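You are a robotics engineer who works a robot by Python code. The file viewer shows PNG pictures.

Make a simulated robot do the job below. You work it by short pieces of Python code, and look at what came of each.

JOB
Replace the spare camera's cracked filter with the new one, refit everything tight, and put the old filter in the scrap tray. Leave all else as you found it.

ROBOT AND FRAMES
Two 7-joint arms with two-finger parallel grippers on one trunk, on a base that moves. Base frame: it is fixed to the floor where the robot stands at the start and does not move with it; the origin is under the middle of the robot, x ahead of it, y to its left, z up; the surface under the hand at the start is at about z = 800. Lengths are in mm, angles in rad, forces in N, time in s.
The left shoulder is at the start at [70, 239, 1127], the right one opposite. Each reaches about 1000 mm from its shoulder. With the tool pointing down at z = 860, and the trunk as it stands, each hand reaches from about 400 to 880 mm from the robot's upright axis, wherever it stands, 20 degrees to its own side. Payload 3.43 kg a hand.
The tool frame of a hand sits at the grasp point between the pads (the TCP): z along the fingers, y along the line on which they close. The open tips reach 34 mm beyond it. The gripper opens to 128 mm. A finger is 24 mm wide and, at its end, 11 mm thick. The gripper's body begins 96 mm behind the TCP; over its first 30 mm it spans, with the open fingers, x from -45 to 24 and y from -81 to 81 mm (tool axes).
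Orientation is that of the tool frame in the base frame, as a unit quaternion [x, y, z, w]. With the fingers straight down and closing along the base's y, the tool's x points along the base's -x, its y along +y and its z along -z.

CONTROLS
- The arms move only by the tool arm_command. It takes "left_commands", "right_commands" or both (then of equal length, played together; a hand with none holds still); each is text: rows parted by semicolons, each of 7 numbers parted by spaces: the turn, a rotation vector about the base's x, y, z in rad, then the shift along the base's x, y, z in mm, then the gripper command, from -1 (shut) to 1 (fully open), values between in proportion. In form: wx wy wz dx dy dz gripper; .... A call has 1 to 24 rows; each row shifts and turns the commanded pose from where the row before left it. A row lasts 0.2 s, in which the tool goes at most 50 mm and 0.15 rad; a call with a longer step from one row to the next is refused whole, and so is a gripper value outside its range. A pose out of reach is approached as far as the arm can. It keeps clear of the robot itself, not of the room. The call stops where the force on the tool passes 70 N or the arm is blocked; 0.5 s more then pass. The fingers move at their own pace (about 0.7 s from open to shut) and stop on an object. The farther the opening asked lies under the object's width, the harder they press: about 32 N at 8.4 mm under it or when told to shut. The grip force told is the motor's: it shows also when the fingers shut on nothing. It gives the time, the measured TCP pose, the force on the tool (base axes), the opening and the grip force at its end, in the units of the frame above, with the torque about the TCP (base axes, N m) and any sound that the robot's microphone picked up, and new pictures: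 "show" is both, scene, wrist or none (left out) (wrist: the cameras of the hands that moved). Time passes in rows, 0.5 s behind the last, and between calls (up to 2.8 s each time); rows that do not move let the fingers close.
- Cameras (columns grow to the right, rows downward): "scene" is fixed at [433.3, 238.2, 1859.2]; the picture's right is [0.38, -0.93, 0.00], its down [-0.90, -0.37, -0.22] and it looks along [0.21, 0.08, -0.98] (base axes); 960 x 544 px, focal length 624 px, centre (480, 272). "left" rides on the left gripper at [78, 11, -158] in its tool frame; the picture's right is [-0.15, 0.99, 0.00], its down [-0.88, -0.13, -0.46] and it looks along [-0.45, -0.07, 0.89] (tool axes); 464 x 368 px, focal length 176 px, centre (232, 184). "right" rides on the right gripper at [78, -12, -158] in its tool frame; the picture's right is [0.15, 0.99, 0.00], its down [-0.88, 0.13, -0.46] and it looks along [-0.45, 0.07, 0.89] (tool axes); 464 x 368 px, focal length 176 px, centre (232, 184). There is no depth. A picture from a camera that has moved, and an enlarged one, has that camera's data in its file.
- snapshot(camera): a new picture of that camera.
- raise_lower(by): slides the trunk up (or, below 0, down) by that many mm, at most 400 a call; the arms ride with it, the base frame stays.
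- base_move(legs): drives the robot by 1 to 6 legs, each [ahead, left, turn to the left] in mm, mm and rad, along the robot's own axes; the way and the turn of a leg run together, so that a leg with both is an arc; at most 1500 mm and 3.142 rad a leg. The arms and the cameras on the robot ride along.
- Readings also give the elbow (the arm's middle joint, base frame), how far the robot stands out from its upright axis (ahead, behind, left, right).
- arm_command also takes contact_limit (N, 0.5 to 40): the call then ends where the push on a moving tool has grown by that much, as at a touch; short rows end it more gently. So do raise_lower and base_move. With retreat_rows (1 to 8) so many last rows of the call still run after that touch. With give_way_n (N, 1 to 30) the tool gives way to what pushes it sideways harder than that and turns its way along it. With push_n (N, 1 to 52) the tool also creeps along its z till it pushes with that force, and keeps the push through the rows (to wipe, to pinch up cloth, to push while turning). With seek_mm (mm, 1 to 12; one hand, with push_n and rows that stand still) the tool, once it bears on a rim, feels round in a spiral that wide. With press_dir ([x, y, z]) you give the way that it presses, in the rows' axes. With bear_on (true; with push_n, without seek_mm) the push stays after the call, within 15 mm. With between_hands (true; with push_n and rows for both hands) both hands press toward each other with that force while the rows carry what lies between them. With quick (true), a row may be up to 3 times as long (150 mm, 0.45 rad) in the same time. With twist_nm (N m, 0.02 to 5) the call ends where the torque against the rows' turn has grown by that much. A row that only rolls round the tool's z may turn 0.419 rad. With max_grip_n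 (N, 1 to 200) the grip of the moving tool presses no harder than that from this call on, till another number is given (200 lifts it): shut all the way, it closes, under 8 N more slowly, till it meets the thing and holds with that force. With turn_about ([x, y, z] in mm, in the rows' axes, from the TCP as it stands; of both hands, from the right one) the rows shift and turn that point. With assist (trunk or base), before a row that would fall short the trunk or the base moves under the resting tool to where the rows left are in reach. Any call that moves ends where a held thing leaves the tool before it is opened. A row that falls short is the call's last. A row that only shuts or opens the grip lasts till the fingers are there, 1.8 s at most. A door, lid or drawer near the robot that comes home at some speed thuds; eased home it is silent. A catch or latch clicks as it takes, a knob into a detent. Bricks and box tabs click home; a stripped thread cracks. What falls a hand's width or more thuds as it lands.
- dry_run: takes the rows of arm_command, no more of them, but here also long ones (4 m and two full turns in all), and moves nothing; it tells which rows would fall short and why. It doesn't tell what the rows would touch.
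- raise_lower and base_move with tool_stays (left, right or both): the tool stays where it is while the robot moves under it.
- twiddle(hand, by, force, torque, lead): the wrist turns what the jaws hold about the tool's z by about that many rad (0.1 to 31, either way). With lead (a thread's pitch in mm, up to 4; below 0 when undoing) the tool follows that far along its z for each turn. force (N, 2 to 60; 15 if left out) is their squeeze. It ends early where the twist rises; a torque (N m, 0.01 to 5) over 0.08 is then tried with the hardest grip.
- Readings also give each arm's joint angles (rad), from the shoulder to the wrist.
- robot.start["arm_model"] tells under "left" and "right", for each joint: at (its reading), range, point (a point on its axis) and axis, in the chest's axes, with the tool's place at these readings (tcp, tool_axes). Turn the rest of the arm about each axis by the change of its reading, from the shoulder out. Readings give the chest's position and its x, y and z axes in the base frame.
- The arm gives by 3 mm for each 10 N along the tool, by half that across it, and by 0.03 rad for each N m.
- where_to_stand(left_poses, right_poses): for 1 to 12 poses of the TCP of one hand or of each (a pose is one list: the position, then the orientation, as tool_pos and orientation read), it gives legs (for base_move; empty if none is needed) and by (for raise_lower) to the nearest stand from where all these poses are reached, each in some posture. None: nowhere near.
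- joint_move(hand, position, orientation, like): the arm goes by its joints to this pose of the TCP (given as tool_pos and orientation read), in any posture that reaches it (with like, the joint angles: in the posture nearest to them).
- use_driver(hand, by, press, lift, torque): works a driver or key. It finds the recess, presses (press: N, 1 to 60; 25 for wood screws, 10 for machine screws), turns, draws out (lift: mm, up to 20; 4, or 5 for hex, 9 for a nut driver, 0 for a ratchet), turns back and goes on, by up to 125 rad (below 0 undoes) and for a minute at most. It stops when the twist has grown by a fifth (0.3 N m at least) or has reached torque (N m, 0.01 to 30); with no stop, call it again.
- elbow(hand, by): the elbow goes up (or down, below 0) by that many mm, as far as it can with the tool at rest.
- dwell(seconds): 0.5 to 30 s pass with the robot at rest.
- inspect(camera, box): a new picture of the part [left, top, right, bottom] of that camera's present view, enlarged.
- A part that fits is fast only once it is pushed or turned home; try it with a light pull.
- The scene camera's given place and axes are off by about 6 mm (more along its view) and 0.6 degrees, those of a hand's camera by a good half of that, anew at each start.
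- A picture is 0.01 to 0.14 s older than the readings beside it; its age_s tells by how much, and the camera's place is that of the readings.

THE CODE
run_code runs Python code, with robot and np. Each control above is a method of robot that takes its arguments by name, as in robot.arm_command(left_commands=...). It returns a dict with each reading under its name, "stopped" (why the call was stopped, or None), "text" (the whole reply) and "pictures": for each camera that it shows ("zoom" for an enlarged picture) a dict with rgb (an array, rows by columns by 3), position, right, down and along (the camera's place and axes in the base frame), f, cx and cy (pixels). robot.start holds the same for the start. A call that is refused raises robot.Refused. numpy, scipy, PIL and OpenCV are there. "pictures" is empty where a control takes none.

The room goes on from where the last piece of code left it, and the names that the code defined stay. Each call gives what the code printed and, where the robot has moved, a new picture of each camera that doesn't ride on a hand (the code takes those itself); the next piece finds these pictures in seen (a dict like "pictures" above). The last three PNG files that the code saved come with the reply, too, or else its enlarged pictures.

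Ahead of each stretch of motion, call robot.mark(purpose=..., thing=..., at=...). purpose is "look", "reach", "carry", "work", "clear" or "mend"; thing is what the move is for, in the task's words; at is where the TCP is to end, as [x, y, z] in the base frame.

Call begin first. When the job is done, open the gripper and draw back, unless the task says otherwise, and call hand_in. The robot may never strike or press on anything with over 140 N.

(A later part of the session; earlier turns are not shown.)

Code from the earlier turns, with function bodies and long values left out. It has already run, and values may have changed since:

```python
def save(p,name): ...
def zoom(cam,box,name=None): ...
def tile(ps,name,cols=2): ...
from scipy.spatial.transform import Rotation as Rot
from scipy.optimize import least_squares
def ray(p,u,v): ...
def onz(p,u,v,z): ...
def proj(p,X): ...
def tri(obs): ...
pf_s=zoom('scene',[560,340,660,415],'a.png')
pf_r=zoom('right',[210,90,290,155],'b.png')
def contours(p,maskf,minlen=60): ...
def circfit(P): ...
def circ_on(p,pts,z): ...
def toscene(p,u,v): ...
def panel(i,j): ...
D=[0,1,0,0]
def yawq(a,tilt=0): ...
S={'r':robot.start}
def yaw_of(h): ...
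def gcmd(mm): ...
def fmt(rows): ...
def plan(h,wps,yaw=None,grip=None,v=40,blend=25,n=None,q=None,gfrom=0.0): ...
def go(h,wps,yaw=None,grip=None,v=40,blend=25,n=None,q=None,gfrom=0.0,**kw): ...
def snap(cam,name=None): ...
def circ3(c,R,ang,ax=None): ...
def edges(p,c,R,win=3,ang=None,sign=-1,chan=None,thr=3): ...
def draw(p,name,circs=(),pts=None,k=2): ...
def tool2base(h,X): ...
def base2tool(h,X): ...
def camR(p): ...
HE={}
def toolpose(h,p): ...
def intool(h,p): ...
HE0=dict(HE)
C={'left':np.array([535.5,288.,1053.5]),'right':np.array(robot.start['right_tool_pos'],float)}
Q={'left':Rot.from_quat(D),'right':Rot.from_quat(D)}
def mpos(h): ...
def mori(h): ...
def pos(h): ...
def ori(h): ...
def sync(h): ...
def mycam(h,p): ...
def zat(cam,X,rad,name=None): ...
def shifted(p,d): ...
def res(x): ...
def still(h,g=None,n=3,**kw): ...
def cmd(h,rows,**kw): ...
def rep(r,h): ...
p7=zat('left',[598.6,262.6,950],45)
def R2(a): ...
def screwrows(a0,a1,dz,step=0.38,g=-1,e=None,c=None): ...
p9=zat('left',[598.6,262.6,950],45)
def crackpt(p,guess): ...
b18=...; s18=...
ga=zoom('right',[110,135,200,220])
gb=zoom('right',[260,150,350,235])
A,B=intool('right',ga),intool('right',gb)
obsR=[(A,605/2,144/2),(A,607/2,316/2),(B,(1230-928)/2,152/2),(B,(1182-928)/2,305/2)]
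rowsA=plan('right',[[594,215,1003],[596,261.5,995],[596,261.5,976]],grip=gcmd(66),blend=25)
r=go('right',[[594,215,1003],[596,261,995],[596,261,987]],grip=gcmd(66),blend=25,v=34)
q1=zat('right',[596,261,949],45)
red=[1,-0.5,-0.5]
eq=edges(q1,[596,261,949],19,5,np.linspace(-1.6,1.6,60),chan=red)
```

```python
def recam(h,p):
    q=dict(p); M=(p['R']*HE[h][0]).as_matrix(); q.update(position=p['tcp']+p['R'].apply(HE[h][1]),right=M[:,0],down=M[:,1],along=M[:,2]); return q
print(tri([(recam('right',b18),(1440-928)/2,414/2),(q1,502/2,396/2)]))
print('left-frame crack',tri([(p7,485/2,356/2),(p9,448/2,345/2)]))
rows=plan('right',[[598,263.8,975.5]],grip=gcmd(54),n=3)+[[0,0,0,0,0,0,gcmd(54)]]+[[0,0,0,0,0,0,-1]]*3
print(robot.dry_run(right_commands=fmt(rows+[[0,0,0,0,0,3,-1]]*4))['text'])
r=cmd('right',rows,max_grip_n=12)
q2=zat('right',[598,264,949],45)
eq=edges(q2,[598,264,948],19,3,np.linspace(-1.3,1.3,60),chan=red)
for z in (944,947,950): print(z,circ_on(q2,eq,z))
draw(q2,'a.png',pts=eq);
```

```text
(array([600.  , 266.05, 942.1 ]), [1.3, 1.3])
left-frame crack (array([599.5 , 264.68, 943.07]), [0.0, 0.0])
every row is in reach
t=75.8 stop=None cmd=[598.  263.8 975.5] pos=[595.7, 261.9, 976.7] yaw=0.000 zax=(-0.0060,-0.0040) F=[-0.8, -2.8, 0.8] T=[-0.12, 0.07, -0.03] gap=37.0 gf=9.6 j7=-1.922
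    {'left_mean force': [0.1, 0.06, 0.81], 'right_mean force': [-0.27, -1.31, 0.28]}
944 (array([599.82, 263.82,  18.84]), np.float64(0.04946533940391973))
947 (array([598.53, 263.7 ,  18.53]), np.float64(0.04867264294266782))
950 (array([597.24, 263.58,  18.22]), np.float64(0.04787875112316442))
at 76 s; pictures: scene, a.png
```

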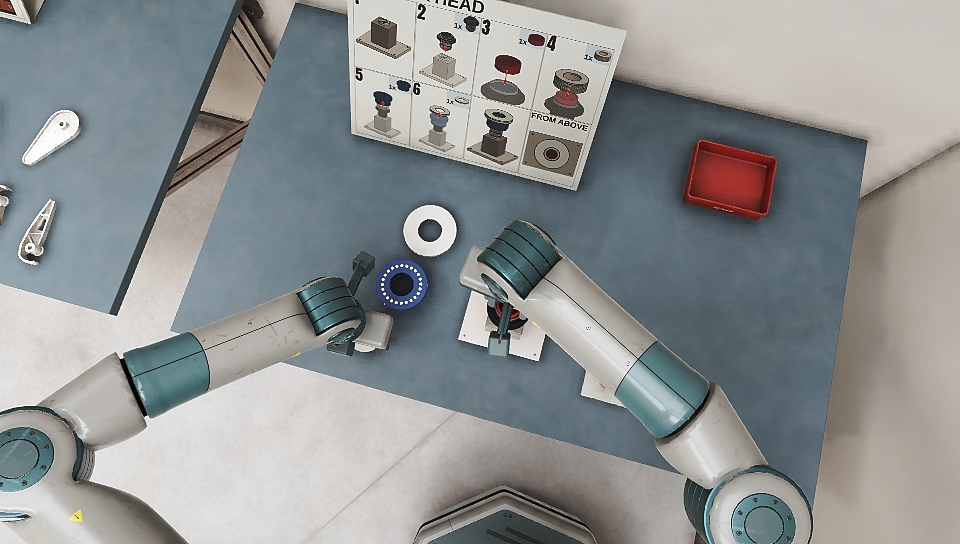

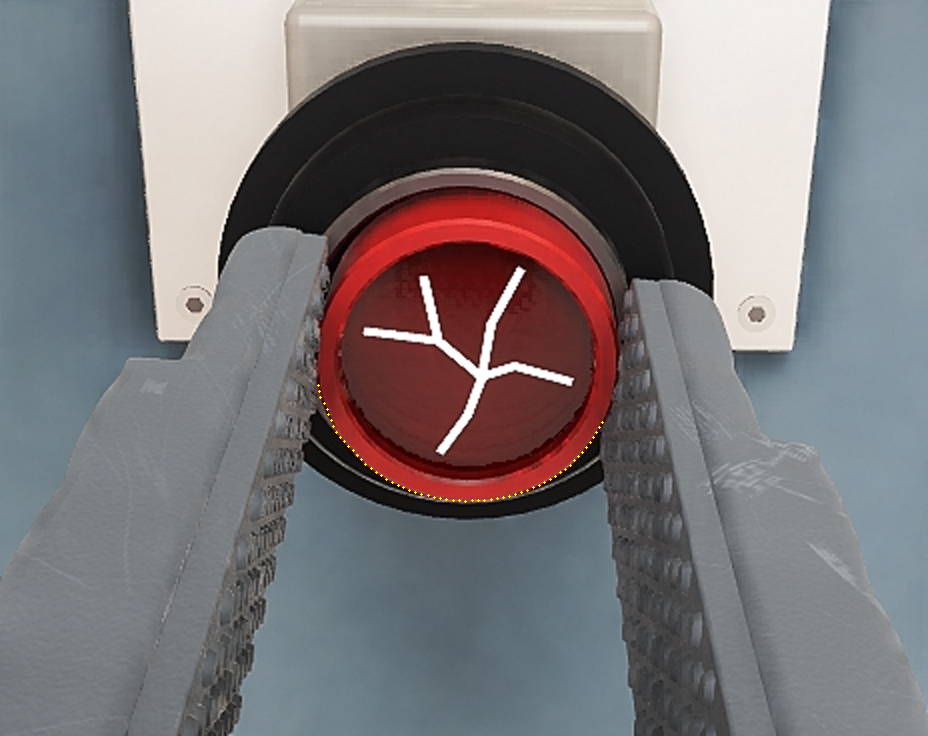

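```python
robot.mark(purpose='carry',thing='old cracked filter',at=[730,-120,1000])
r=cmd('right',[[0,0,0,0,-0.2,2,-1]]+[[0,0,0,0,0,3.5,-1]]*3,contact_limit=6)
q3=zat('right',[598,264,955],45)
if not r['stopped']:
    r=go('right',[[604,235,1000],[730,-120,1000]],blend=25,v=42)
    q4=zat('right',pos('right')-[0,0,28],45)
    tile([draw(q3,None),draw(q4,None)],'a.png')
    s19=zat('scene',[595,257,950],45,'c.png')
rowsB=plan('left',[[480,470,905],[470,250,915],[570,66,910],[570,66,868]],grip=gcmd(72),blend=60)
print(robot.dry_run(left_commands=fmt(rowsB))['text'])
pfr=dict(pf_r);pfr['tcp']=np.array(robot.start['right_tool_pos']);pfr['R']=Rot.from_quat(D);print(onz(recam('right',pfr),209.5,191.5,816),onz(pf_s,488,271,816))
```

```text
t=77.6 stop=None cmd=[598.  263.6 988. ] pos=[596.5, 262.5, 989.1] yaw=0.000 zax=(-0.0040,-0.0040) F=[-0.1, -0.2, -1.1] T=[0.0, -0.02, 0.02] gap=37.0 gf=10.3 j7=-1.932
t=81.4 stop=None cmd=[ 730. -120. 1000.] pos=[728.1, -120.7, 1002.8] yaw=-0.004 zax=(0.0020,-0.0020) F=[0.7, -0.3, -0.6] T=[-0.05, -0.01, -0.03] gap=37.0 gf=9.6 j7=-2.285
left hand would fall short: row 13, 14, 15, 16 (row 13: joint 1, 2 at its end (1 is at the shoulder); short by 38.0 mm and 0.0 rad; another posture of the arm reaches the last pose; with assist the robot looks for a place from which the rows are in reach)
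[570.92  66.24 816.  ] [569.08  59.75 816.  ]
at 81 s; pictures: scene, a.png, c.png
```

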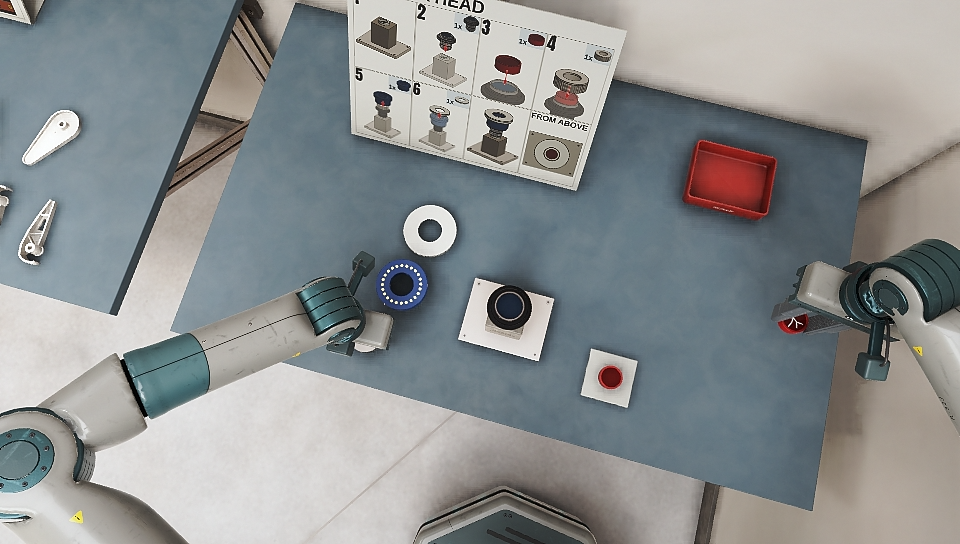

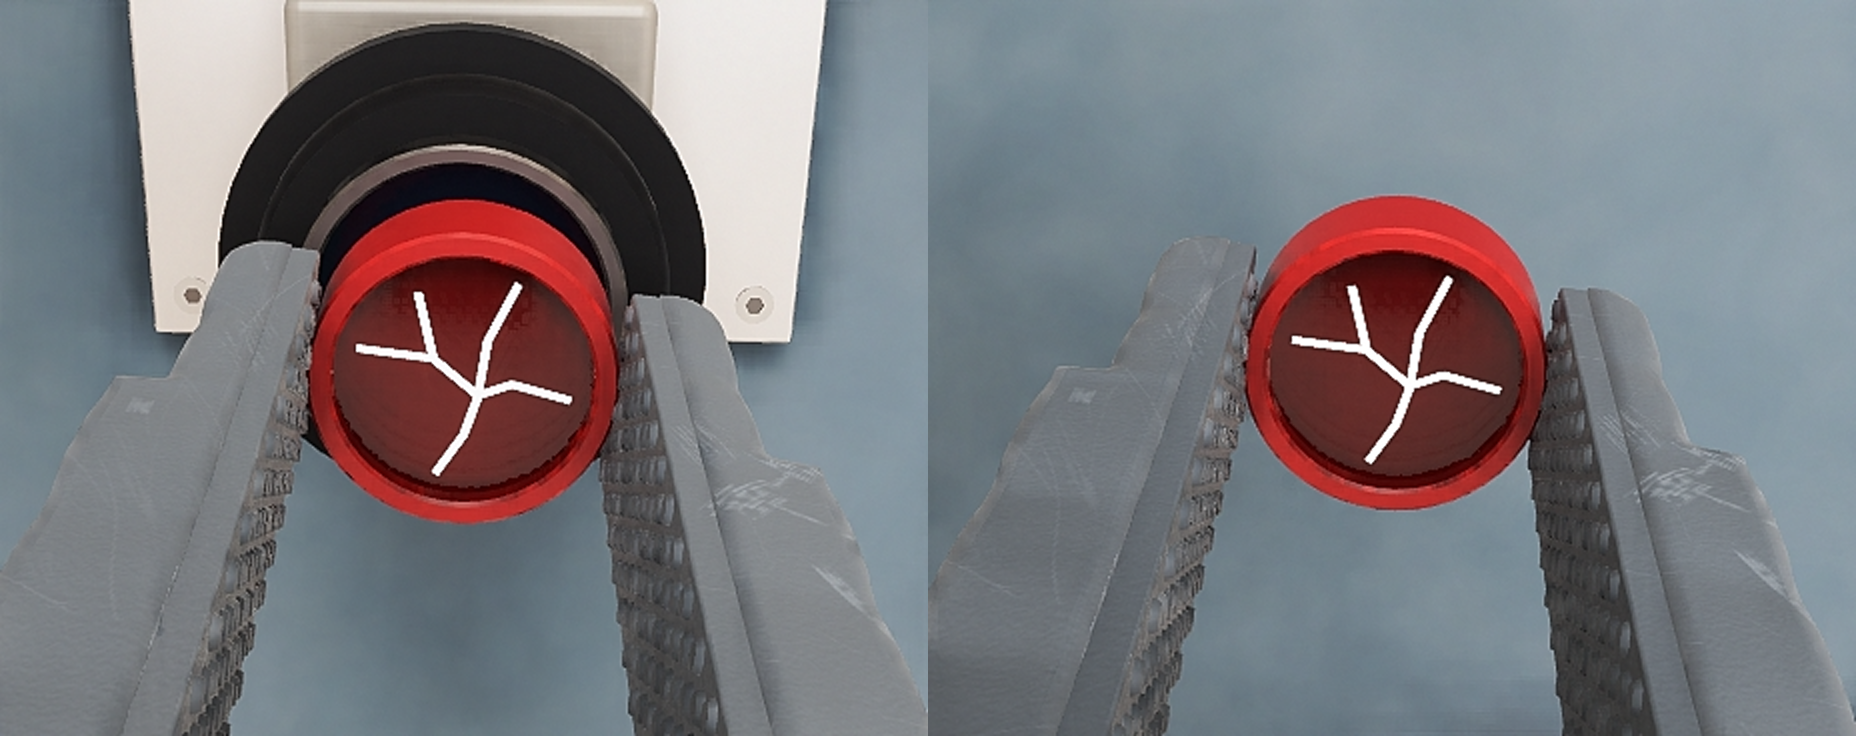

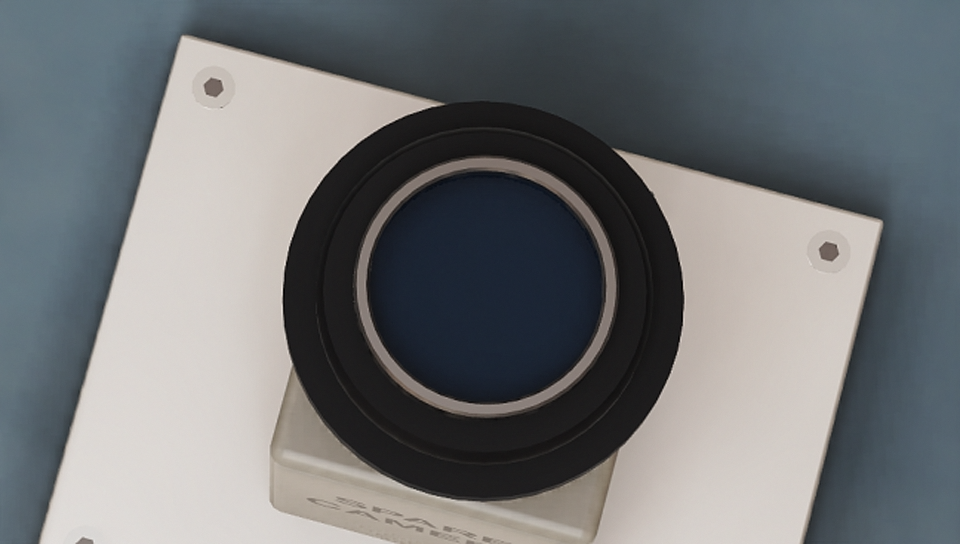

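```python
print(S['r']['left_joint angles'],S['r']['left_elbow'],S['r']['chest position'])
for nm,w in (('over',[[480,470,1010],[571,66,1010],[571,66,843]]),('front',[[480,470,905],[470,250,915],[500,90,900],[571,66,880],[571,66,843]])):
    print(nm,robot.dry_run(left_commands=fmt(plan('left',w,blend=60)))['text'])
M=robot.start['arm_model']['left']
def fk(q,M=M):
    R=np.eye(3);t=np.zeros(3);pts=[]
    for i in range(7):
        p=np.array(M['point'][i]);a=np.array(M['axis'][i]);pts.append(R@p+t)
        Ri=Rot.from_rotvec(a/np.linalg.norm(a)*(q[i]-M['at'][i])).as_matrix()
        t=t+R@(p-Ri@p);R=R@Ri
    return R@np.array(M['tcp'])+t,R@np.array(M['tool_axes']).T,np.array(pts)
ch=np.array(S['r']['chest position']);CA=np.array(S['r']['chest axes']).T
print(CA@fk(S['r']['left_joint angles'])[0]+ch)
def iks(P,quat,N=60,M=M,ch=ch):
    lo,hi=np.array(M['range']).T; out=[];rng=np.random.default_rng(0)
    Pt=CA.T@(np.array(P)-ch);Rt=CA.T@Rot.from_quat(quat).as_matrix()
    def f(q):
        t,R,_=fk(q,M);return np.r_[(t-Pt)/200,Rot.from_matrix(R@Rt.T).as_rotvec()]
    for k in range(N):
        s=least_squares(f,lo+(hi-lo)*rng.random(7),bounds=(lo,hi),max_nfev=60)
        if s.cost<1e-6: out.append(np.r_[s.x,CA@fk(s.x,M)[2][3]+ch])
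    return np.array(sorted(out,key=lambda x:x[0]))
print(iks([571,66,845],yawq(3.3)))
```

```text
[-0.871, 1.923, 0.546, 2.025, -1.515, 1.152, 0.834] [213.2, 636.3, 1210.0] [4.5, 2.2, 1127.0]
over left hand would fall short: row 16, 17, 18, 19, 21, 22, 24 (row 16: joint 1, 2 at its end (1 is at the shoulder); short by 14.0 mm and 0.0 rad; another posture of the arm reaches the last pose; with assist the robot looks for a place from which the rows are in reach)
front left hand would fall short: row 13, 14, 15, 16, 17 (row 13: joint 1, 2 at its end (1 is at the shoulder); short by 33.0 mm and 0.0 rad; another posture of the arm reaches the last pose; with assist the robot looks for a place from which the rows are in reach)
[475.78 467.37 841.43]
[[   1.1     0.34   -1.04    1.8    -1.96    1.99    1.42  447.33  354.57  955.16]
 [   1.11    0.34   -1.05    1.8    -1.95    1.98    1.42  447.88  355.65  957.12]
 [   1.13    0.35   -1.08    1.8    -1.93    1.96    1.43  449.67  359.07  963.56]
 [   1.14    0.35   -1.09    1.8    -1.92    1.95    1.44  450.74  360.93  967.45]
 [   1.19    0.38   -1.16    1.8     1.26   -1.89   -1.68  455.17  368.98  985.34]
 [   1.22    0.39   -1.21    1.8     1.29   -1.85   -1.67  457.65  373.09  996.29]
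 [   1.28    0.41   -1.29    1.8    -1.8     1.78    1.49  461.92  379.87 1017.79]
 [   1.34    0.42   -1.39    1.8    -1.75    1.7     1.51  465.98  385.24 1042.02]
 [   1.39    0.43   -1.45    1.8    -1.72    1.65    1.52  468.45  387.58 1059.25]
 [   1.48    0.43   -1.58    1.8    -1.66    1.55    1.53  472.07  389.26 1091.93]
 [   1.71    0.4    -1.88    1.8    -1.51    1.29    1.53  475.39  377.28 1172.48]
 [   1.84    0.34   -2.08    1.8     1.75   -1.12   -1.63  473.13  357.11 1222.31]
 [   2.14    0.07   -2.57    1.8    -0.93    0.66    1.26  446.71  251.21 1335.36]]
at 81 s; pictures: scene
```

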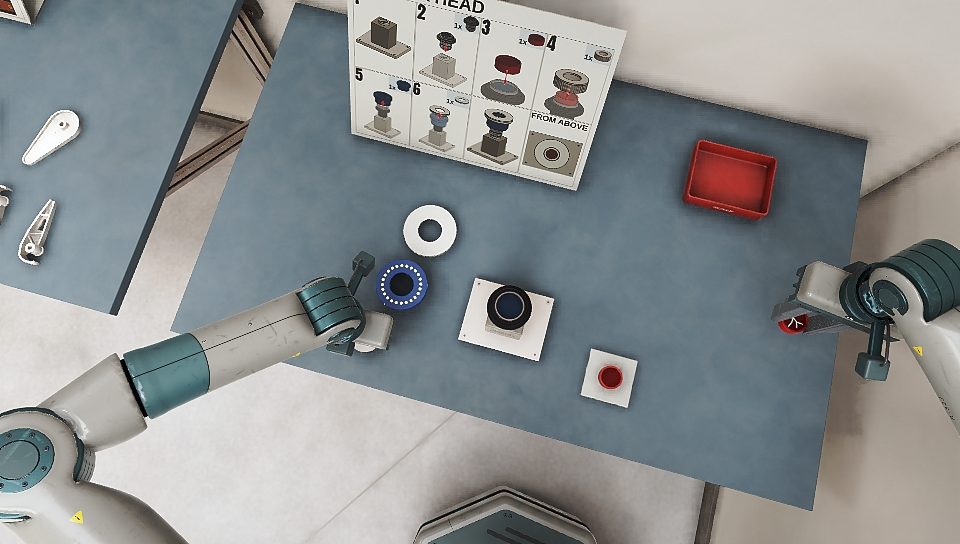

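```python
def iknear(P,quat,q0,M=M):
    lo,hi=np.array(M['range']).T
    Pt=CA.T@(np.array(P)-ch);Rt=CA.T@Rot.from_quat(quat).as_matrix()
    def f(q):
        t,R,_=fk(q,M);return np.r_[(t-Pt)/200,Rot.from_matrix(R@Rt.T).as_rotvec(),0.01*(q-q0)]
    return least_squares(f,np.clip(q0,lo+1e-3,hi-1e-3),bounds=(lo,hi)).x
for zs,Pe in ((960,[565,80,1010]),(1020,[571,66,1000]),(1030,[560,120,1030])):
  qa=iknear([480,470,zs],yawq(3.3),np.array(S['r']['left_joint angles']))
  qb=iknear(Pe,yawq(3.3),np.array([1.75,0.45,-1.5,1.8,-1.4,1.65,1.45]))
  print(qa,qb)
  for s in np.linspace(0,1,9):
    t,R,pts=fk(qa+(qb-qa)*s);print('  ',CA@t+ch,(CA@R)[:,2],'elbow',CA@pts[3]+ch,'wrist',CA@pts[5]+ch)
```

```text
[-0.64  1.91  0.62  2.   -1.34  1.41  0.77] [ 1.76  0.46 -1.51  1.8  -1.37  1.67  1.51]
   [479.97 469.95 959.99] [ 0.  0. -1.] elbow [ 189.15  636.72 1241.36] wrist [ 479.84  470.01 1196.  ]
   [449.81 516.71 945.28] [ 0.03 -0.11 -0.99] elbow [ 126.44  660.75 1192.57] wrist [ 442.69  541.7  1179.85]
   [439.54 513.71 909.67] [ 0.05 -0.26 -0.96] elbow [ 103.03  668.1  1120.11] wrist [ 427.53  574.58 1137.37]
   [457.14 465.37 876.43] [ 0.04 -0.41 -0.91] elbow [ 125.41  658.19 1046.79] wrist [ 446.67  562.5  1091.26]
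   [492.96 384.13 865.47] [-0.01 -0.52 -0.85] elbow [188.07 631.52 995.72] wrist [ 494.11  506.7  1067.15]
   [528.84 287.61 882.67] [-0.08 -0.54 -0.84] elbow [274.95 589.64 984.29] wrist [ 548.61  415.56 1080.  ]
   [551.36 194.82 919.73] [-0.14 -0.46 -0.88] elbow [ 363.82  534.97 1019.81] wrist [ 585.44  303.   1126.69]
   [560.03 122.12 963.84] [-0.13 -0.27 -0.95] elbow [ 432.04  470.52 1098.02] wrist [ 589.99  185.74 1189.12]
   [ 565.     79.95 1010.  ] [-0. -0. -1.] elbow [ 462.1   399.56 1204.77] wrist [ 564.92   80.07 1246.  ]
[-0.55  1.94  0.67  1.96 -1.25  1.53  0.75] [ 1.75  0.42 -1.52  1.77 -1.39  1.66  1.51]
   [ 479.97  469.95 1019.99] [ 0.  0. -1.] elbow [ 183.27  632.4  1260.67] wrist [ 479.84  470.01 1256.  ]
   [449.58 520.78 994.39] [ 0.03 -0.12 -0.99] elbow [ 123.02  659.18 1204.44] wrist [ 441.86  549.17 1228.56]
   [440.65 521.43 947.95] [ 0.05 -0.28 -0.96] elbow [ 103.23  668.15 1127.12] wrist [ 428.1   587.06 1174.3 ]
   [460.33 474.68 904.71] [ 0.04 -0.43 -0.9 ] elbow [ 129.    658.55 1051.25] wrist [ 450.25  576.31 1117.47]
   [498.19 392.1  884.92] [-0.01 -0.53 -0.85] elbow [193.89 630.85 999.1 ] wrist [ 500.96  517.92 1084.57]
   [535.41 291.44 894.5 ] [-0.09 -0.55 -0.83] elbow [281.56 586.78 986.93] wrist [ 557.56  421.08 1090.46]
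   [558.14 192.63 924.67] [-0.15 -0.46 -0.87] elbow [ 370.14  529.02 1021.04] wrist [ 594.58  301.23 1131.01]
   [566.18 113.52 961.74] [-0.13 -0.27 -0.95] elbow [ 437.87  460.94 1096.63] wrist [ 597.7   176.94 1186.87]
   [ 571.     65.95 1000.  ] [ 0. -0. -1.] elbow [ 468.27  386.2  1199.57] wrist [ 570.92   66.07 1236.  ]
[-0.54  1.94  0.67  1.95 -1.24  1.54  0.75] [ 1.79  0.54 -1.49  1.83 -1.34  1.71  1.47]
   [ 479.97  469.95 1029.99] [ 0.  0. -1.] elbow [ 182.65  631.32 1264.32] wrist [ 479.84  470.01 1266.  ]
   [ 448.43  518.55 1009.72] [ 0.03 -0.11 -0.99] elbow [ 123.75  657.27 1213.75] wrist [ 441.09  544.51 1244.18]
   [437.11 521.65 969.92] [ 0.05 -0.26 -0.97] elbow [ 102.55  667.92 1142.87] wrist [ 425.05  582.26 1197.7 ]
   [452.61 482.14 932.07] [ 0.04 -0.4  -0.92] elbow [ 124.06  662.51 1072.48] wrist [ 442.25  576.6  1148.1 ]
   [486.07 410.38 914.52] [-0.   -0.5  -0.87] elbow [ 182.75  641.26 1023.32] wrist [ 486.6   527.95 1119.16]
   [520.99 321.88 923.39] [-0.07 -0.52 -0.85] elbow [ 263.99  605.4  1010.97] wrist [ 538.32  443.72 1124.76]
   [544.49 234.16 952.11] [-0.13 -0.44 -0.89] elbow [ 347.7   557.01 1042.16] wrist [ 574.49  336.91 1162.44]
   [554.82 163.12 989.41] [-0.11 -0.26 -0.96] elbow [ 413.36  498.73 1113.49] wrist [ 581.15  223.62 1216.01]
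   [ 560.    119.95 1030.  ] [ 0.  0. -1.] elbow [ 444.71  433.5  1212.78] wrist [ 559.92  120.07 1266.  ]
at 81 s; pictures: none, as the robot has not moved
```

```python
MR=robot.start['arm_model']['right']
def reach(P,yaw,base,h,q0,m=0.04,dz=0):
    M_=M if h=='left' else MR
    lo,hi=np.array(M_['range']).T; lo=lo+m; hi=hi-m; lo[6]=-9;hi[6]=9
    if h=='left': lo[1]=1.6
    Rb=Rot.from_rotvec([0,0,base[2]]).as_matrix()
    Pt=CA.T@(Rb.T@(np.array(P)-[base[0],base[1],dz])-ch);Rt=CA.T@Rb.T@Rot.from_quat(yawq(yaw)).as_matrix()
    def f(q):
        t,R,_=fk(q,M_);return np.r_[(t-Pt),2000*Rot.from_matrix(R@Rt.T).as_rotvec()]
    s=least_squares(f,np.clip(q0,lo+1e-3,hi-1e-3),bounds=(lo,hi),max_nfev=40)
    return round(float(np.linalg.norm(s.fun)),0)
ql=np.array([-0.8,2.4,0.8,2.0,-1.0,1.1,1.0]); qr=np.array(S['r']['right_joint angles'])
for b in [(0,0,0),(150,0,0),(180,0,0),(200,0,0),(170,-50,0),(200,-50,0),(200,-80,0),(200,0,-0.15),(220,0,-0.3),(180,50,-0.15)]:
    print(b,[reach(P,3.3,b,'left',ql) for P in ([571,66,843],[571,66,920],[585,160,1000],[597,262,970],[597,262,1045],[480,470,837],[480,470,1000],[690,445,834])],[reach(P,0,b,'right',qr) for P in ([950,-30,842],[950,-30,920])])
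sc=snap('scene'); zoom('scene',[380,400,860,544],'a.png'); snap('right','r.png'); snap('left','l.png')
print([onz(sc,505,487,z) for z in (200,300,400)], [onz(sc,711,484,z) for z in (0,50,400,760)],[onz(sc,703,543,z) for z in (0,50,400,760)])
```

```text
(0, 0, 0) [134.0, 108.0, 82.0, 19.0, 23.0, 0.0, 137.0, 5.0] [136.0, 135.0]
(150, 0, 0) [105.0, 77.0, 98.0, 82.0, 70.0, 0.0, 0.0, 15.0] [80.0, 82.0]
(180, 0, 0) [105.0, 77.0, 0.0, 30.0, 95.0, 4.0, 0.0, 0.0] [60.0, 60.0]
(200, 0, 0) [106.0, 78.0, 0.0, 13.0, 111.0, 8.0, 0.0, 0.0] [0.0, 41.0]
(170, -50, 0) [61.0, 29.0, 112.0, 99.0, 100.0, 0.0, 0.0, 89.0] [51.0, 97.0]
(200, -50, 0) [63.0, 31.0, 0.0, 16.0, 125.0, 0.0, 0.0, 96.0] [3.0, 77.0]
(200, -80, 0) [39.0, 10.0, 29.0, 0.0, 0.0, 0.0, 0.0, 0.0] [68.0, 93.0]
(200, 0, -0.15) [64.0, 34.0, 146.0, 21.0, 0.0, 20.0, 6.0, 0.0] [0.0, 111.0]
(220, 0, -0.3) [74.0, 67.0, 68.0, 67.0, 35.0, 30.0, 16.0, 0.0] [162.0, 155.0]
(180, 50, -0.15) [98.0, 69.0, 0.0, 11.0, 126.0, 67.0, 29.0, 88.0] [98.0, 103.0]
[array([290.15, 112.19, 200.  ]), array([298.78, 119.79, 300.  ]), array([307.4 , 127.38, 400.  ])] [array([ 499.46, -441.51,    0.  ]), array([ 497.68, -423.23,   50.  ]), array([ 485.23, -295.27,  400.  ]), array([ 472.42, -163.66,  760.  ])] [array([ 341.57, -467.56,    0.  ]), array([ 344.04, -448.58,   50.  ]), array([ 361.3 , -315.72,  400.  ]), array([ 379.07, -179.06,  760.  ])]
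at 81 s; pictures: a.png, r.png, l.png
```

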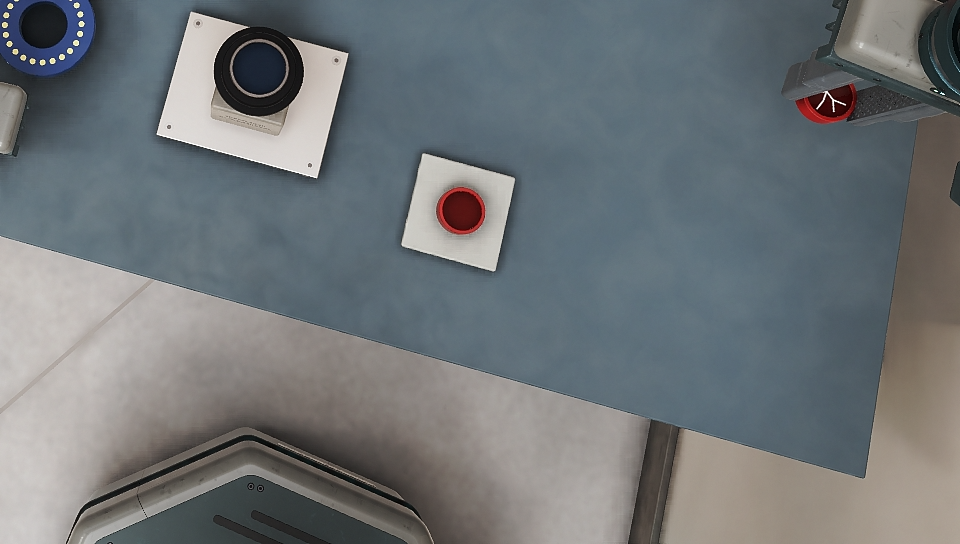

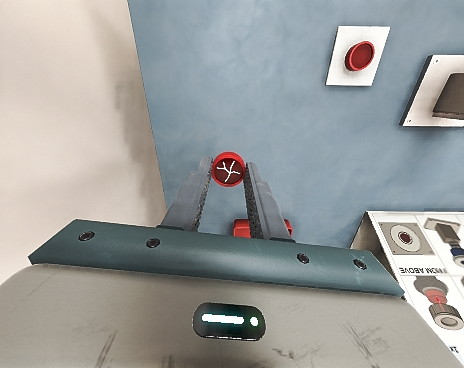

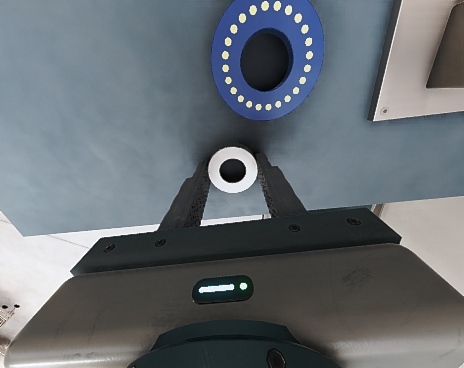

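```python
print(S['r']['right_elbow'],S['r']['stands out'])
for Ps,Pe in (([480,470,940],[470,290,980]),([480,470,960],[490,200,980]),([480,470,970],[510,130,980])):
  qa=iknear(Ps,yawq(3.3),np.array(S['r']['left_joint angles']))
  qb=iknear(Pe,yawq(3.3),np.array([1.9,1.0,-1.7,2.0,-1.3,1.55,1.3]))
  print(qa,qb)
  for s in np.linspace(0,1,9):
    t,R,pts=fk(qa+(qb-qa)*s);print('  ',CA@t+ch,(CA@R)[:,2],'elbow',CA@pts[3]+ch)
```

```text
[477.6, -352.5, 1199.2] [782.0, 299.0, 722.0, 425.0]
[-0.68  1.91  0.61  2.01 -1.37  1.37  0.78] [ 1.91  1.02 -1.72  2.2  -1.35  1.58  1.33]
   [479.97 469.95 939.99] [ 0.  0. -1.] elbow [ 192.16  637.35 1235.89]
   [446.07 504.08 941.36] [ 0.02 -0.04 -1.  ] elbow [ 136.97  654.64 1217.23]
   [423.97 505.16 926.74] [ 0.03 -0.13 -0.99] elbow [ 104.99  665.07 1177.54]
   [419.56 477.45 908.82] [ 0.03 -0.23 -0.97] elbow [ 102.7   668.18 1130.93]
   [429.32 430.22 899.52] [ 0.02 -0.31 -0.95] elbow [ 129.33  663.96 1092.8 ]
   [444.44 375.84 904.24] [-0.01 -0.34 -0.94] elbow [ 177.13  652.88 1076.42]
   [457.3  327.41 921.5 ] [-0.04 -0.3  -0.95] elbow [ 233.16  635.76 1089.99]
   [465.36 296.27 947.19] [-0.04 -0.18 -0.98] elbow [ 282.22  613.7  1134.96]
   [469.98 289.96 980.  ] [-0. -0. -1.] elbow [ 310.03  587.88 1205.99]
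[-0.64  1.91  0.62  2.   -1.34  1.41  0.77] [ 1.89  0.79 -1.71  2.15 -1.34  1.52  1.5 ]
   [479.97 469.95 959.99] [ 0.  0. -1.] elbow [ 189.15  636.72 1241.36]
   [445.89 503.97 950.67] [ 0.02 -0.08 -1.  ] elbow [ 130.95  657.25 1209.  ]
   [428.6  497.1  925.08] [ 0.04 -0.2  -0.98] elbow [ 103.69  667.24 1154.76]
   [432.93 454.75 900.62] [ 0.04 -0.33 -0.94] elbow [ 113.67  666.14 1096.87]
   [451.08 388.8  891.36] [ 0.01 -0.42 -0.91] elbow [ 157.78  654.09 1054.36]
   [470.04 315.14 900.75] [-0.04 -0.45 -0.89] elbow [ 224.29  631.92 1042.44]
   [481.25 250.49 922.66] [-0.08 -0.38 -0.92] elbow [ 295.83  601.04 1068.95]
   [485.58 209.09 949.31] [-0.07 -0.23 -0.97] elbow [ 353.57  563.18 1132.87]
   [489.99 199.96 980.  ] [-0. -0. -1.] elbow [ 381.37  520.22 1224.9 ]
[-0.63  1.92  0.63  2.   -1.33  1.43  0.77] [ 1.87  0.61 -1.7   2.04 -1.33  1.49  1.57]
   [479.97 469.95 969.99] [ 0.  0. -1.] elbow [ 187.87  636.26 1244.27]
   [446.95 506.46 953.75] [ 0.03 -0.1  -0.99] elbow [ 127.31  659.1  1201.82]
   [434.12 495.79 920.44] [ 0.05 -0.25 -0.97] elbow [ 103.43  668.04 1136.72]
   [445.95 443.73 891.4 ] [ 0.05 -0.4  -0.92] elbow [ 122.4   662.45 1070.51]
   [471.4  363.91 882.81] [ 0.01 -0.5  -0.87] elbow [ 179.08  642.71 1025.04]
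   [493.87 274.89 896.72] [-0.06 -0.52 -0.85] elbow [ 258.42  610.08 1016.78]
   [503.87 196.25 923.14] [-0.12 -0.44 -0.89] elbow [ 339.49  566.6  1052.8 ]
   [505.23 144.54 951.  ] [-0.1  -0.26 -0.96] elbow [ 400.92  514.75 1129.46]
   [510.   129.96 980.  ] [-0. -0. -1.] elbow [ 425.83  457.13 1233.86]
at 81 s; pictures: none, as the robot has not moved
```

```python
robot.mark(purpose='clear',thing='knurled retaining ring',at=[480,465,965])
still('left',gcmd(70),1)
p19=zat('left',[480,470,818],45)
r=go('left',[[480,470,890],[480,465,965]],v=45)
robot.mark(purpose='reach',thing='new filter',at=[571,66,843])
qb=iknear([490,205,975],yawq(3.3),np.array([1.9,1.0,-1.7,2.0,-1.3,1.55,1.3]))
try:
    r=robot.joint_move(hand='left',position=[490,205,975],orientation=[float(x) for x in yawq(3.3)],like=[float(x) for x in qb]); S['r']=r
    C['left']=np.array([490.,205,975])+[1.3,1.2,-2.3]; Q['left']=Rot.from_quat(yawq(3.3)); rep(r,'left'); print(r['left_joint angles'],r['left_elbow'])
    print(robot.dry_run(left_commands=fmt(plan('left',[[571,67,895],[571,67,843],[571,67,1000],[597,262,1000],[597,262,974]],blend=1,n=24)))['text'])
except robot.Refused as e: print('refused',e)
```

```text
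t=82.0 stop=None cmd=[480.  470.  836.9] pos=[479.5, 468.7, 838.0] yaw=-2.981 zax=(0.0005,-0.0060) F=[0.3, 1.2, -0.8] T=[0.01, 0.0, 0.04] gap=70.5 gf=0.0 j7=0.833
    {'left_mean force': [0.55, -0.34, 0.25], 'right_mean force': [0.03, 0.37, -0.53]}
t=83.5 stop=None cmd=[480. 465. 965.] pos=[480.5, 463.9, 967.1] yaw=-2.981 zax=(0.0005,-0.0060) F=[-0.6, 0.5, 0.1] T=[0.0, -0.01, 0.04] gap=70.5 gf=0.0 j7=0.789
t=90.6 stop=None cmd=[491.3 206.2 972.7] pos=[489.6, 204.9, 976.2] yaw=-2.983 zax=(0.0005,-0.0060) F=[0.3, -0.3, 0.6] T=[0.04, -0.02, 0.01] gap=70.5 gf=0.0 j7=1.504
[1.85, 0.806, -1.662, 2.164, -1.353, 1.552, 1.504] [379.1, 527.5, 1211.0]
every row is in reach
at 91 s; pictures: scene, 211_zoom.png
```

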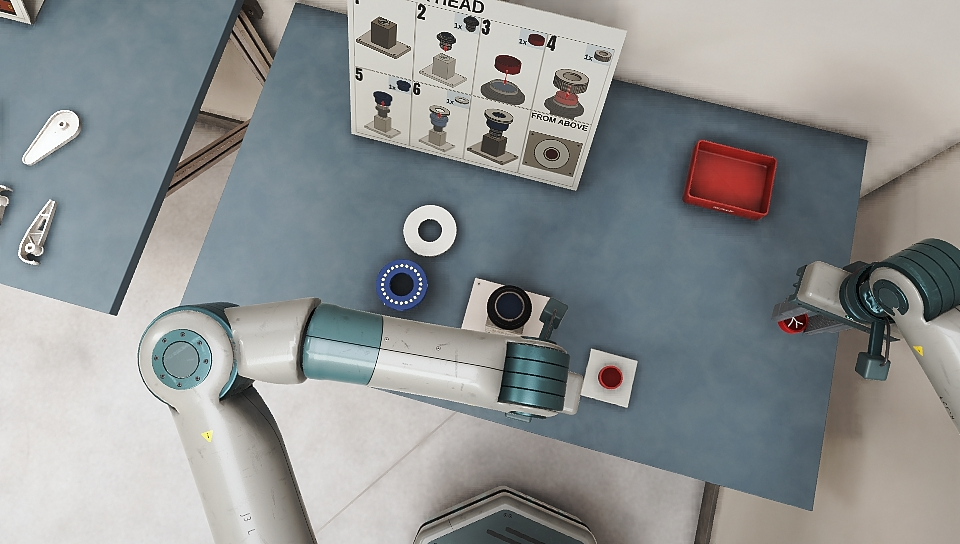

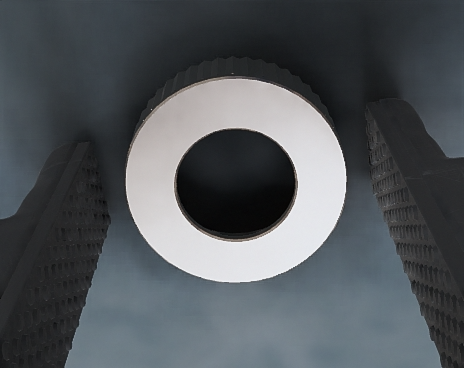

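```python
n0=zat('left',[571,66,815],60); l0=zat('left',[597,262,935],50)
r=go('left',[[571,67,895],[571,67,860]],v=38,blend=30,grip=gcmd(62))
n1=zat('left',[571,67,815],50)
tile([draw(n0,None),draw(n1,None)],'a.png'); draw(l0,'b.png');
```

```text
t=92.9 stop=None cmd=[571.  67. 860.] pos=[568.8, 64.2, 863.9] yaw=-2.985 zax=(-0.0002,0.0020) F=[-0.9, -0.5, 0.8] T=[-0.05, 0.04, 0.02] gap=61.5 gf=0.1 j7=1.552
at 93 s; pictures: scene, a.png, b.png
```

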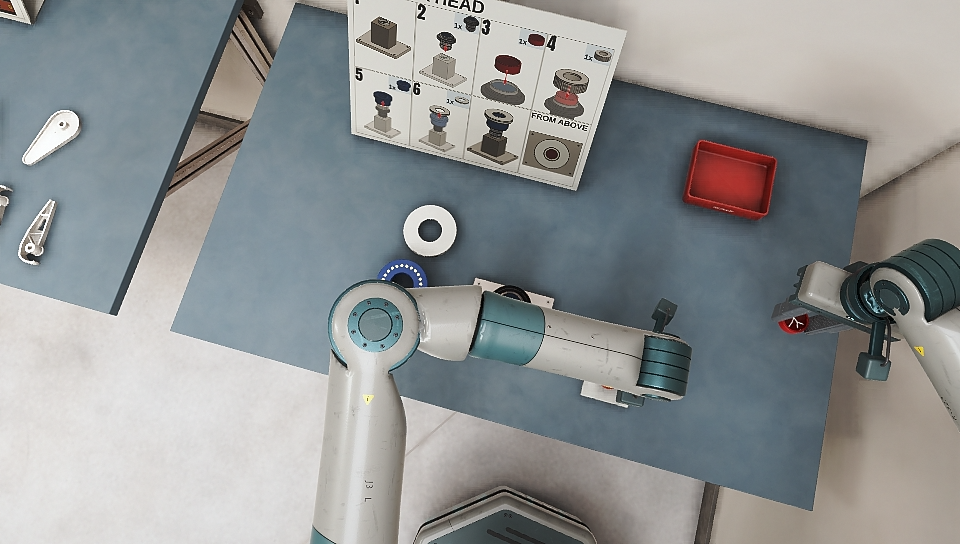

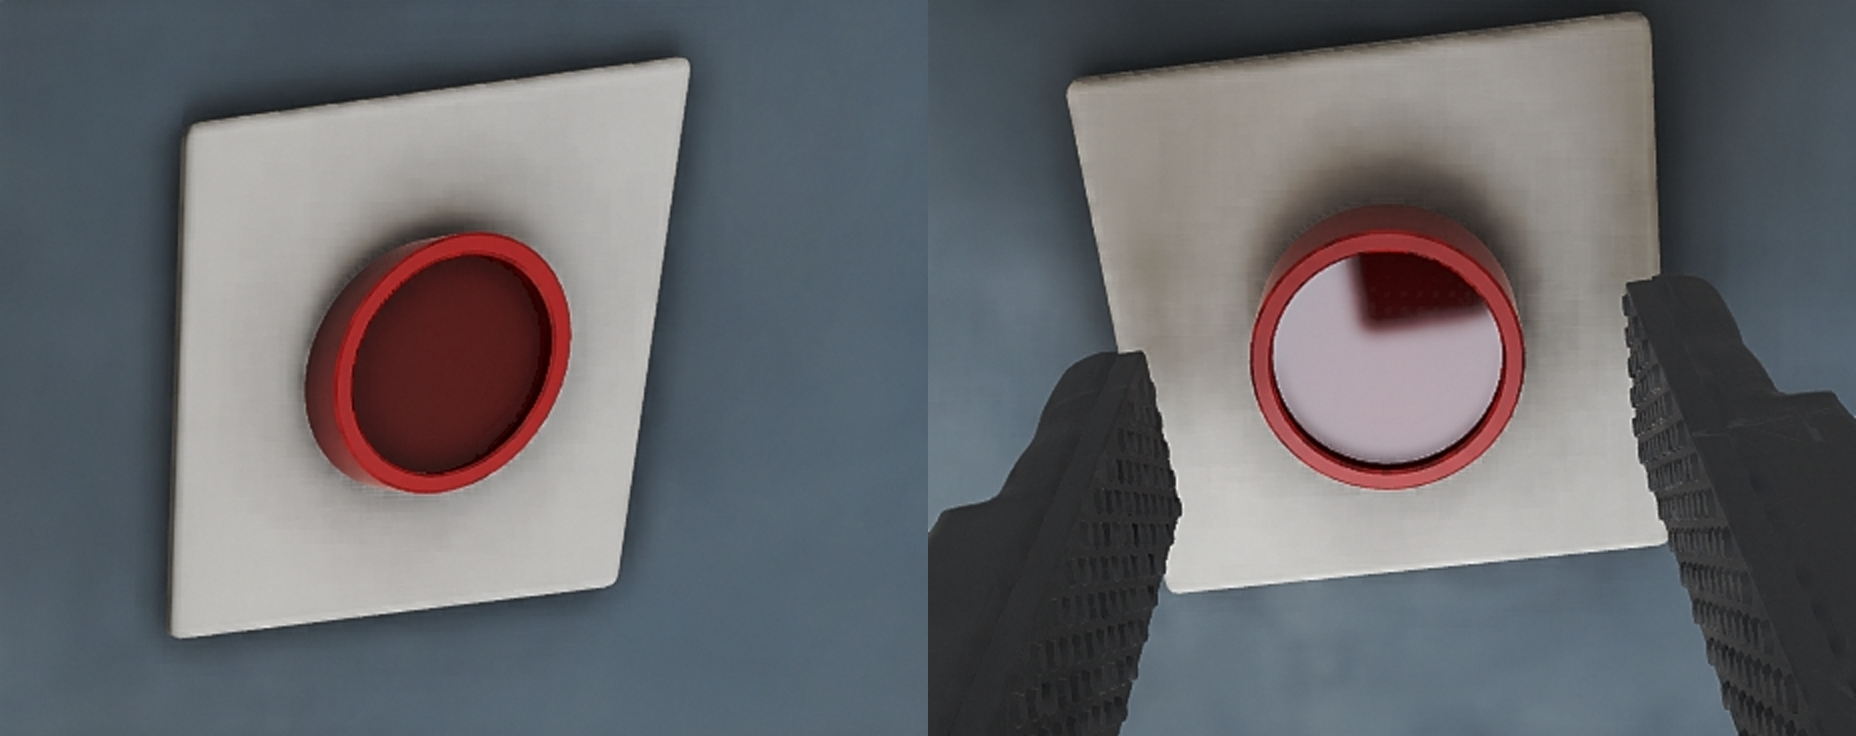

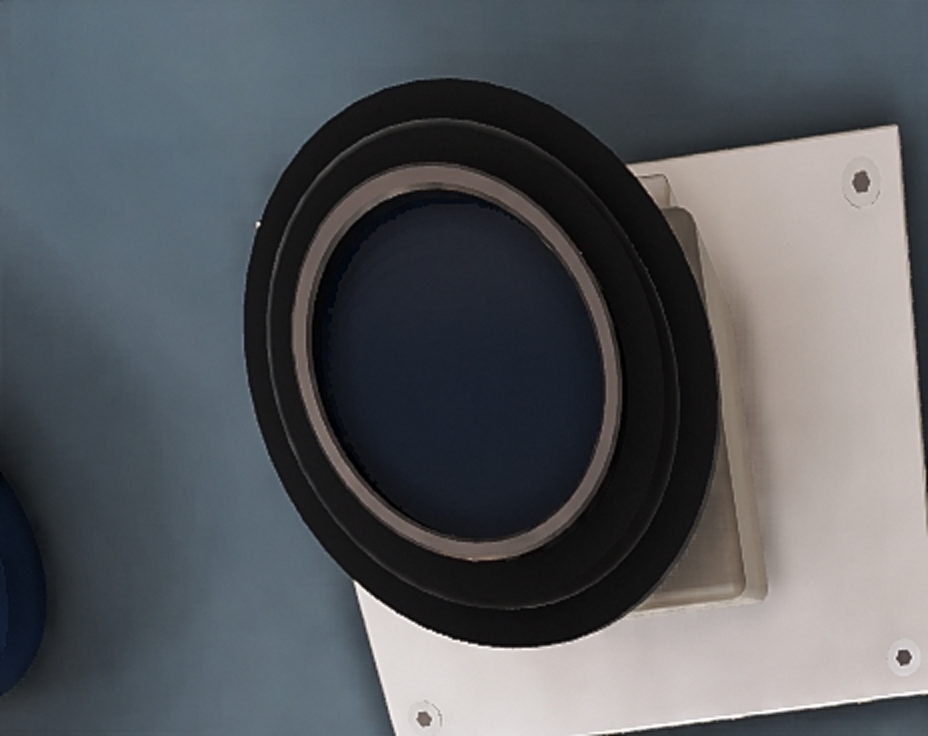

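```python
X,e=tri([(n0,453/2,363/2),(n1,(1388-928)/2,358/2)]); print(X,e)
en1=edges(n1,X,18.8,2.5,np.linspace(3.3-1.6,3.3+1.6,60),chan=red)
en0=edges(n0,X,18.8,2.5,np.linspace(-3.0,-0.1,60),chan=red)
for z in (812,814,816,818,820): print(z,circ_on(n1,en1,z),circ_on(n0,en0,z))
print('pad',tri([(n0,190/2,124/2),(n1,(1067-928)/2,83/2)]),tri([(n0,171/2,639/2),(n1,(1169-928)/2,595/2)]))
el=edges(l0,[597.5,262.5,936],22,2.5,np.linspace(-0.4,2.6,60))
for z in (933,935,937,939): print('neck',z,circ_on(l0,el,z))
for p,nm in((q2,'q2'),(q3,'q3')):
    e=edges(p,[598.3,263.7,936],22,1.5,np.linspace(2.1,4.2,50)); ei=edges(p,[598.3,263.7,936],19.5,1.5,np.linspace(2.1,4.2,50),sign=1)
    print(nm,circ_on(p,e,936),circ_on(p,ei,936))
es=edges(s19,onz(s19,487,287,942),22,1.5);ei=edges(s19,onz(s19,487,287,942),19.6,1.5,sign=1);ef=edges(s18,onz(s18,488,277,952),19,1.5,np.linspace(-1.6,1.6,50),chan=red)
print(circ_on(s19,es,942),circ_on(s19,ei,942),circ_on(s18,ef,952))
```

```text
[571.88  67.95 812.17] [0.1, 0.1]
812 (array([570.77,  68.07,  18.99]), np.float64(0.04225422310978999)) (array([571.21,  67.93,  19.03]), np.float64(0.022564519147737272))
814 (array([571.51,  68.08,  18.8 ]), np.float64(0.04184308005147308)) (array([571.19,  68.81,  18.91]), np.float64(0.02242603651267494))
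816 (array([572.25,  68.09,  18.62]), np.float64(0.04143206982027969)) (array([571.17,  69.69,  18.79]), np.float64(0.02228751561569453))
818 (array([572.99,  68.1 ,  18.44]), np.float64(0.04102119199065157)) (array([571.15,  70.56,  18.67]), np.float64(0.022148956211440307))
820 (array([573.72,  68.11,  18.26]), np.float64(0.04061044660348401)) (array([571.13,  71.44,  18.55]), np.float64(0.022010358073167424))
pad (array([605.91, 112.37, 797.38]), [0.0, 0.0]) (array([526.46, 102.59, 797.67]), [0.1, 0.1])
neck 933 (array([597.04, 263.84,  22.09]), np.float64(0.044469880170314724))
neck 935 (array([596.75, 263.29,  21.86]), np.float64(0.04404267343471702))
neck 937 (array([596.46, 262.73,  21.64]), np.float64(0.04371885661774755))
neck 939 (array([596.17, 262.18,  21.42]), np.float64(0.04334188276332718))
q2 (array([598.72, 263.05,  22.2 ]), np.float64(0.023257439829803772)) (array([598.79, 263.11,  20.01]), np.float64(0.016839628960394037))
q3 (array([597.67, 262.59,  22.14]), np.float64(0.021462805314403255)) (array([597.92, 262.55,  20.06]), np.float64(0.01534375883457173))
(array([595.12, 256.  ,  21.77]), np.float64(0.054582641635455786)) (array([595.1 , 256.  ,  20.06]), np.float64(0.03581093731255436)) (array([595.  , 256.04,  19.03]), np.float64(0.012814278676852808))
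at 93 s; pictures: none, as the robot has not moved
```

```python
rows=plan('left',[[571.1,68.05,840.3]],grip=gcmd(54),n=3)+[[0,0,0,0,0,0,gcmd(54)]]+[[0,0,0,0,0,0,-1]]*2
r=cmd('left',rows,max_grip_n=15)
n2=zat('left',[571,68,813],42)
def fitR(p,e,R,z0):
    def f(x):
        P=np.array([onz(p,u,v,x[2]) for u,v in e]); return np.linalg.norm(P[:,:2]-x[:2],axis=1)-R
    c=circ_on(p,e,z0)[0]
    s=least_squares(f,[c[0],c[1],z0],loss='cauchy',f_scale=0.15); return s.x,float(np.median(np.abs(s.fun)).round(3)),len(e)
en2=edges(n2,[571.1,68.05,812.7],19,2.5,np.linspace(3.3-1.3,3.3+1.3,60),chan=red)
print(fitR(n2,en2,19,813),circ_on(n2,en2,812.7))
draw(n2,'a.png',pts=en2);
```

```text
t=96.6 stop=None cmd=[571.1   68.05 840.3 ] pos=[570.5, 66.8, 843.8] yaw=-2.983 zax=(-0.0061,0.0015) F=[1.0, -0.6, 3.1] T=[-0.02, -0.01, -0.01] gap=36.8 gf=15.5 j7=1.546
    {'left_mean force': [0.12, 0.03, 0.37], 'right_mean force': [0.01, -0.04, -0.18]}
(array([570.01,  68.29, 809.7 ]), 0.053, 60) (array([571.23,  68.32,  18.7 ]), np.float64(0.05286528193584594))
at 97 s; pictures: scene, a.png
```

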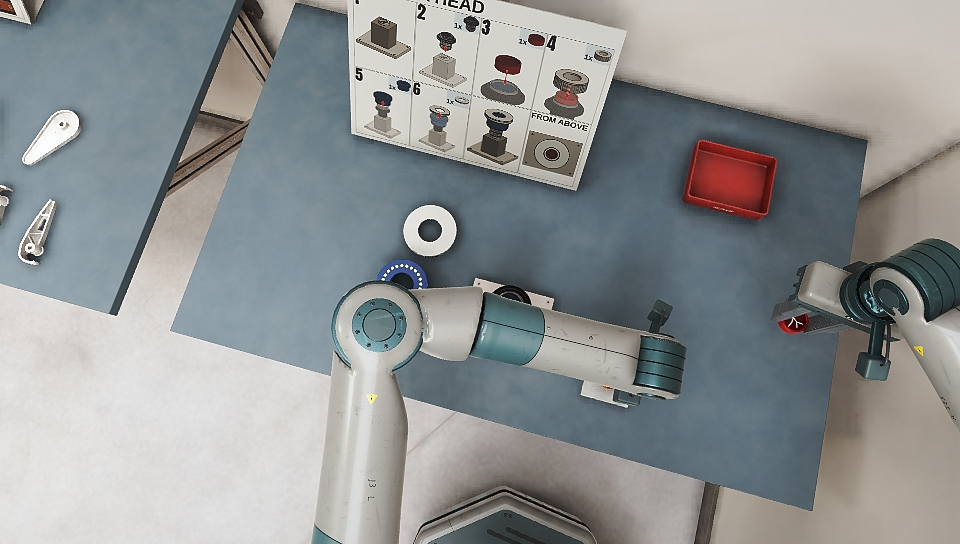

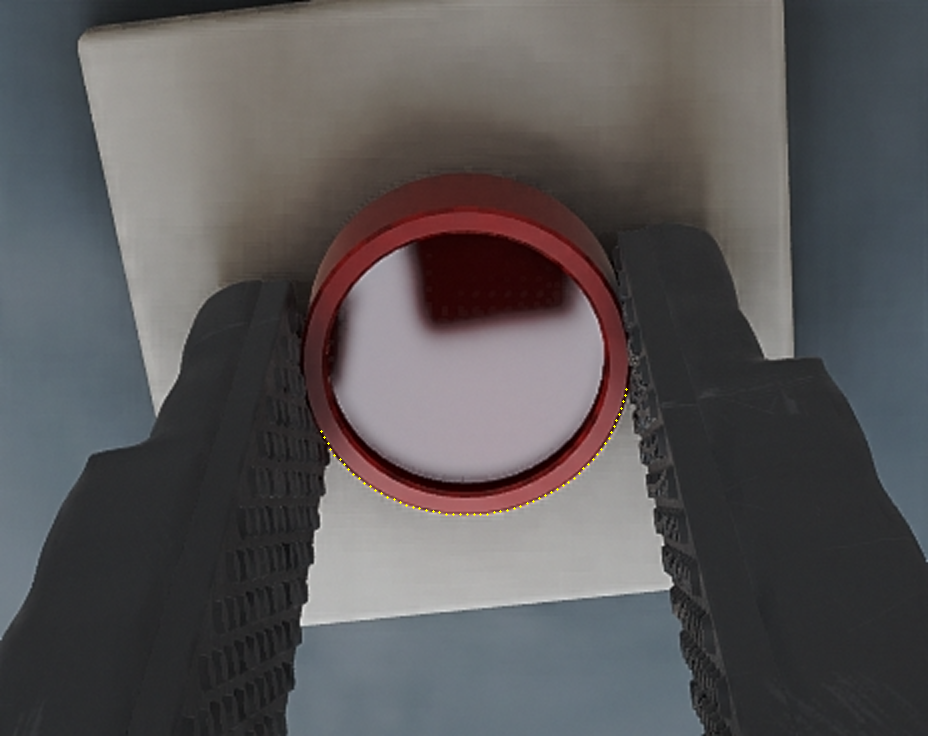

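```python
robot.mark(purpose='carry',thing='new filter',at=[597,263.2,972])
r=go('left',[[571.1,68.05,985],[597,263.2,1012],[597,263.2,984]],v=38,blend=60)
n3=zat('left',[597,263.2,945],42)
cf=pos('left')-[0,0,27.6]
e=edges(n3,cf,18.8,2,np.linspace(3.3-1.3,3.3+1.3,60),chan=red); print('filter top',circ_on(n3,e,cf[2]))
eb=edges(n3,cf-[0,0,13.6],19,1.5,np.linspace(0.16-1.1,0.16+1.1,50),chan=red); print('filter bottom',circ_on(n3,eb,cf[2]-13.6))
ek=edges(n3,[597,263.2,935],22,1.8,np.linspace(0.16-1.2,0.16+1.2,50)); 
for z in (933,935,937): print('neck',circ_on(n3,ek,z))
efl=edges(n3,[597,263.2,924],34,3,np.linspace(3.3-0.8,3.3+0.8,50),sign=1); efn=edges(n3,[597,263.2,920],34,3,np.linspace(0.16-1.1,0.16+1.1,50),sign=1)
print('flange',circ_on(n3,efl,924) if len(efl)>5 else None,circ_on(n3,efn,920))
draw(n3,'a.png',pts=np.r_[e,eb,ek,efn]);
```

```text
t=100.4 stop=None cmd=[597.  263.2 984. ] pos=[595.2, 262.0, 986.9] yaw=-2.981 zax=(-0.0040,-0.0003) F=[-0.5, -0.7, -0.6] T=[-0.04, -0.02, 0.02] gap=36.8 gf=15.6 j7=1.155
filter top (array([597.17, 263.44,  18.77]), np.float64(0.055083639154835495))
filter bottom (array([597.35, 263.49,  19.04]), np.float64(0.01719511592230738))
neck (array([596.09, 262.94,  22.45]), np.float64(0.014558682701943937))
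neck (array([596.82, 262.97,  22.24]), np.float64(0.014420943354185312))
neck (array([597.56, 262.99,  22.02]), np.float64(0.014283199224342624))
flange (array([605.13, 263.29,  40.21]), np.float64(0.31633465802406846)) (array([595.74, 262.79,  34.59]), np.float64(0.07928434918087746))
at 100 s; pictures: scene, a.png
```

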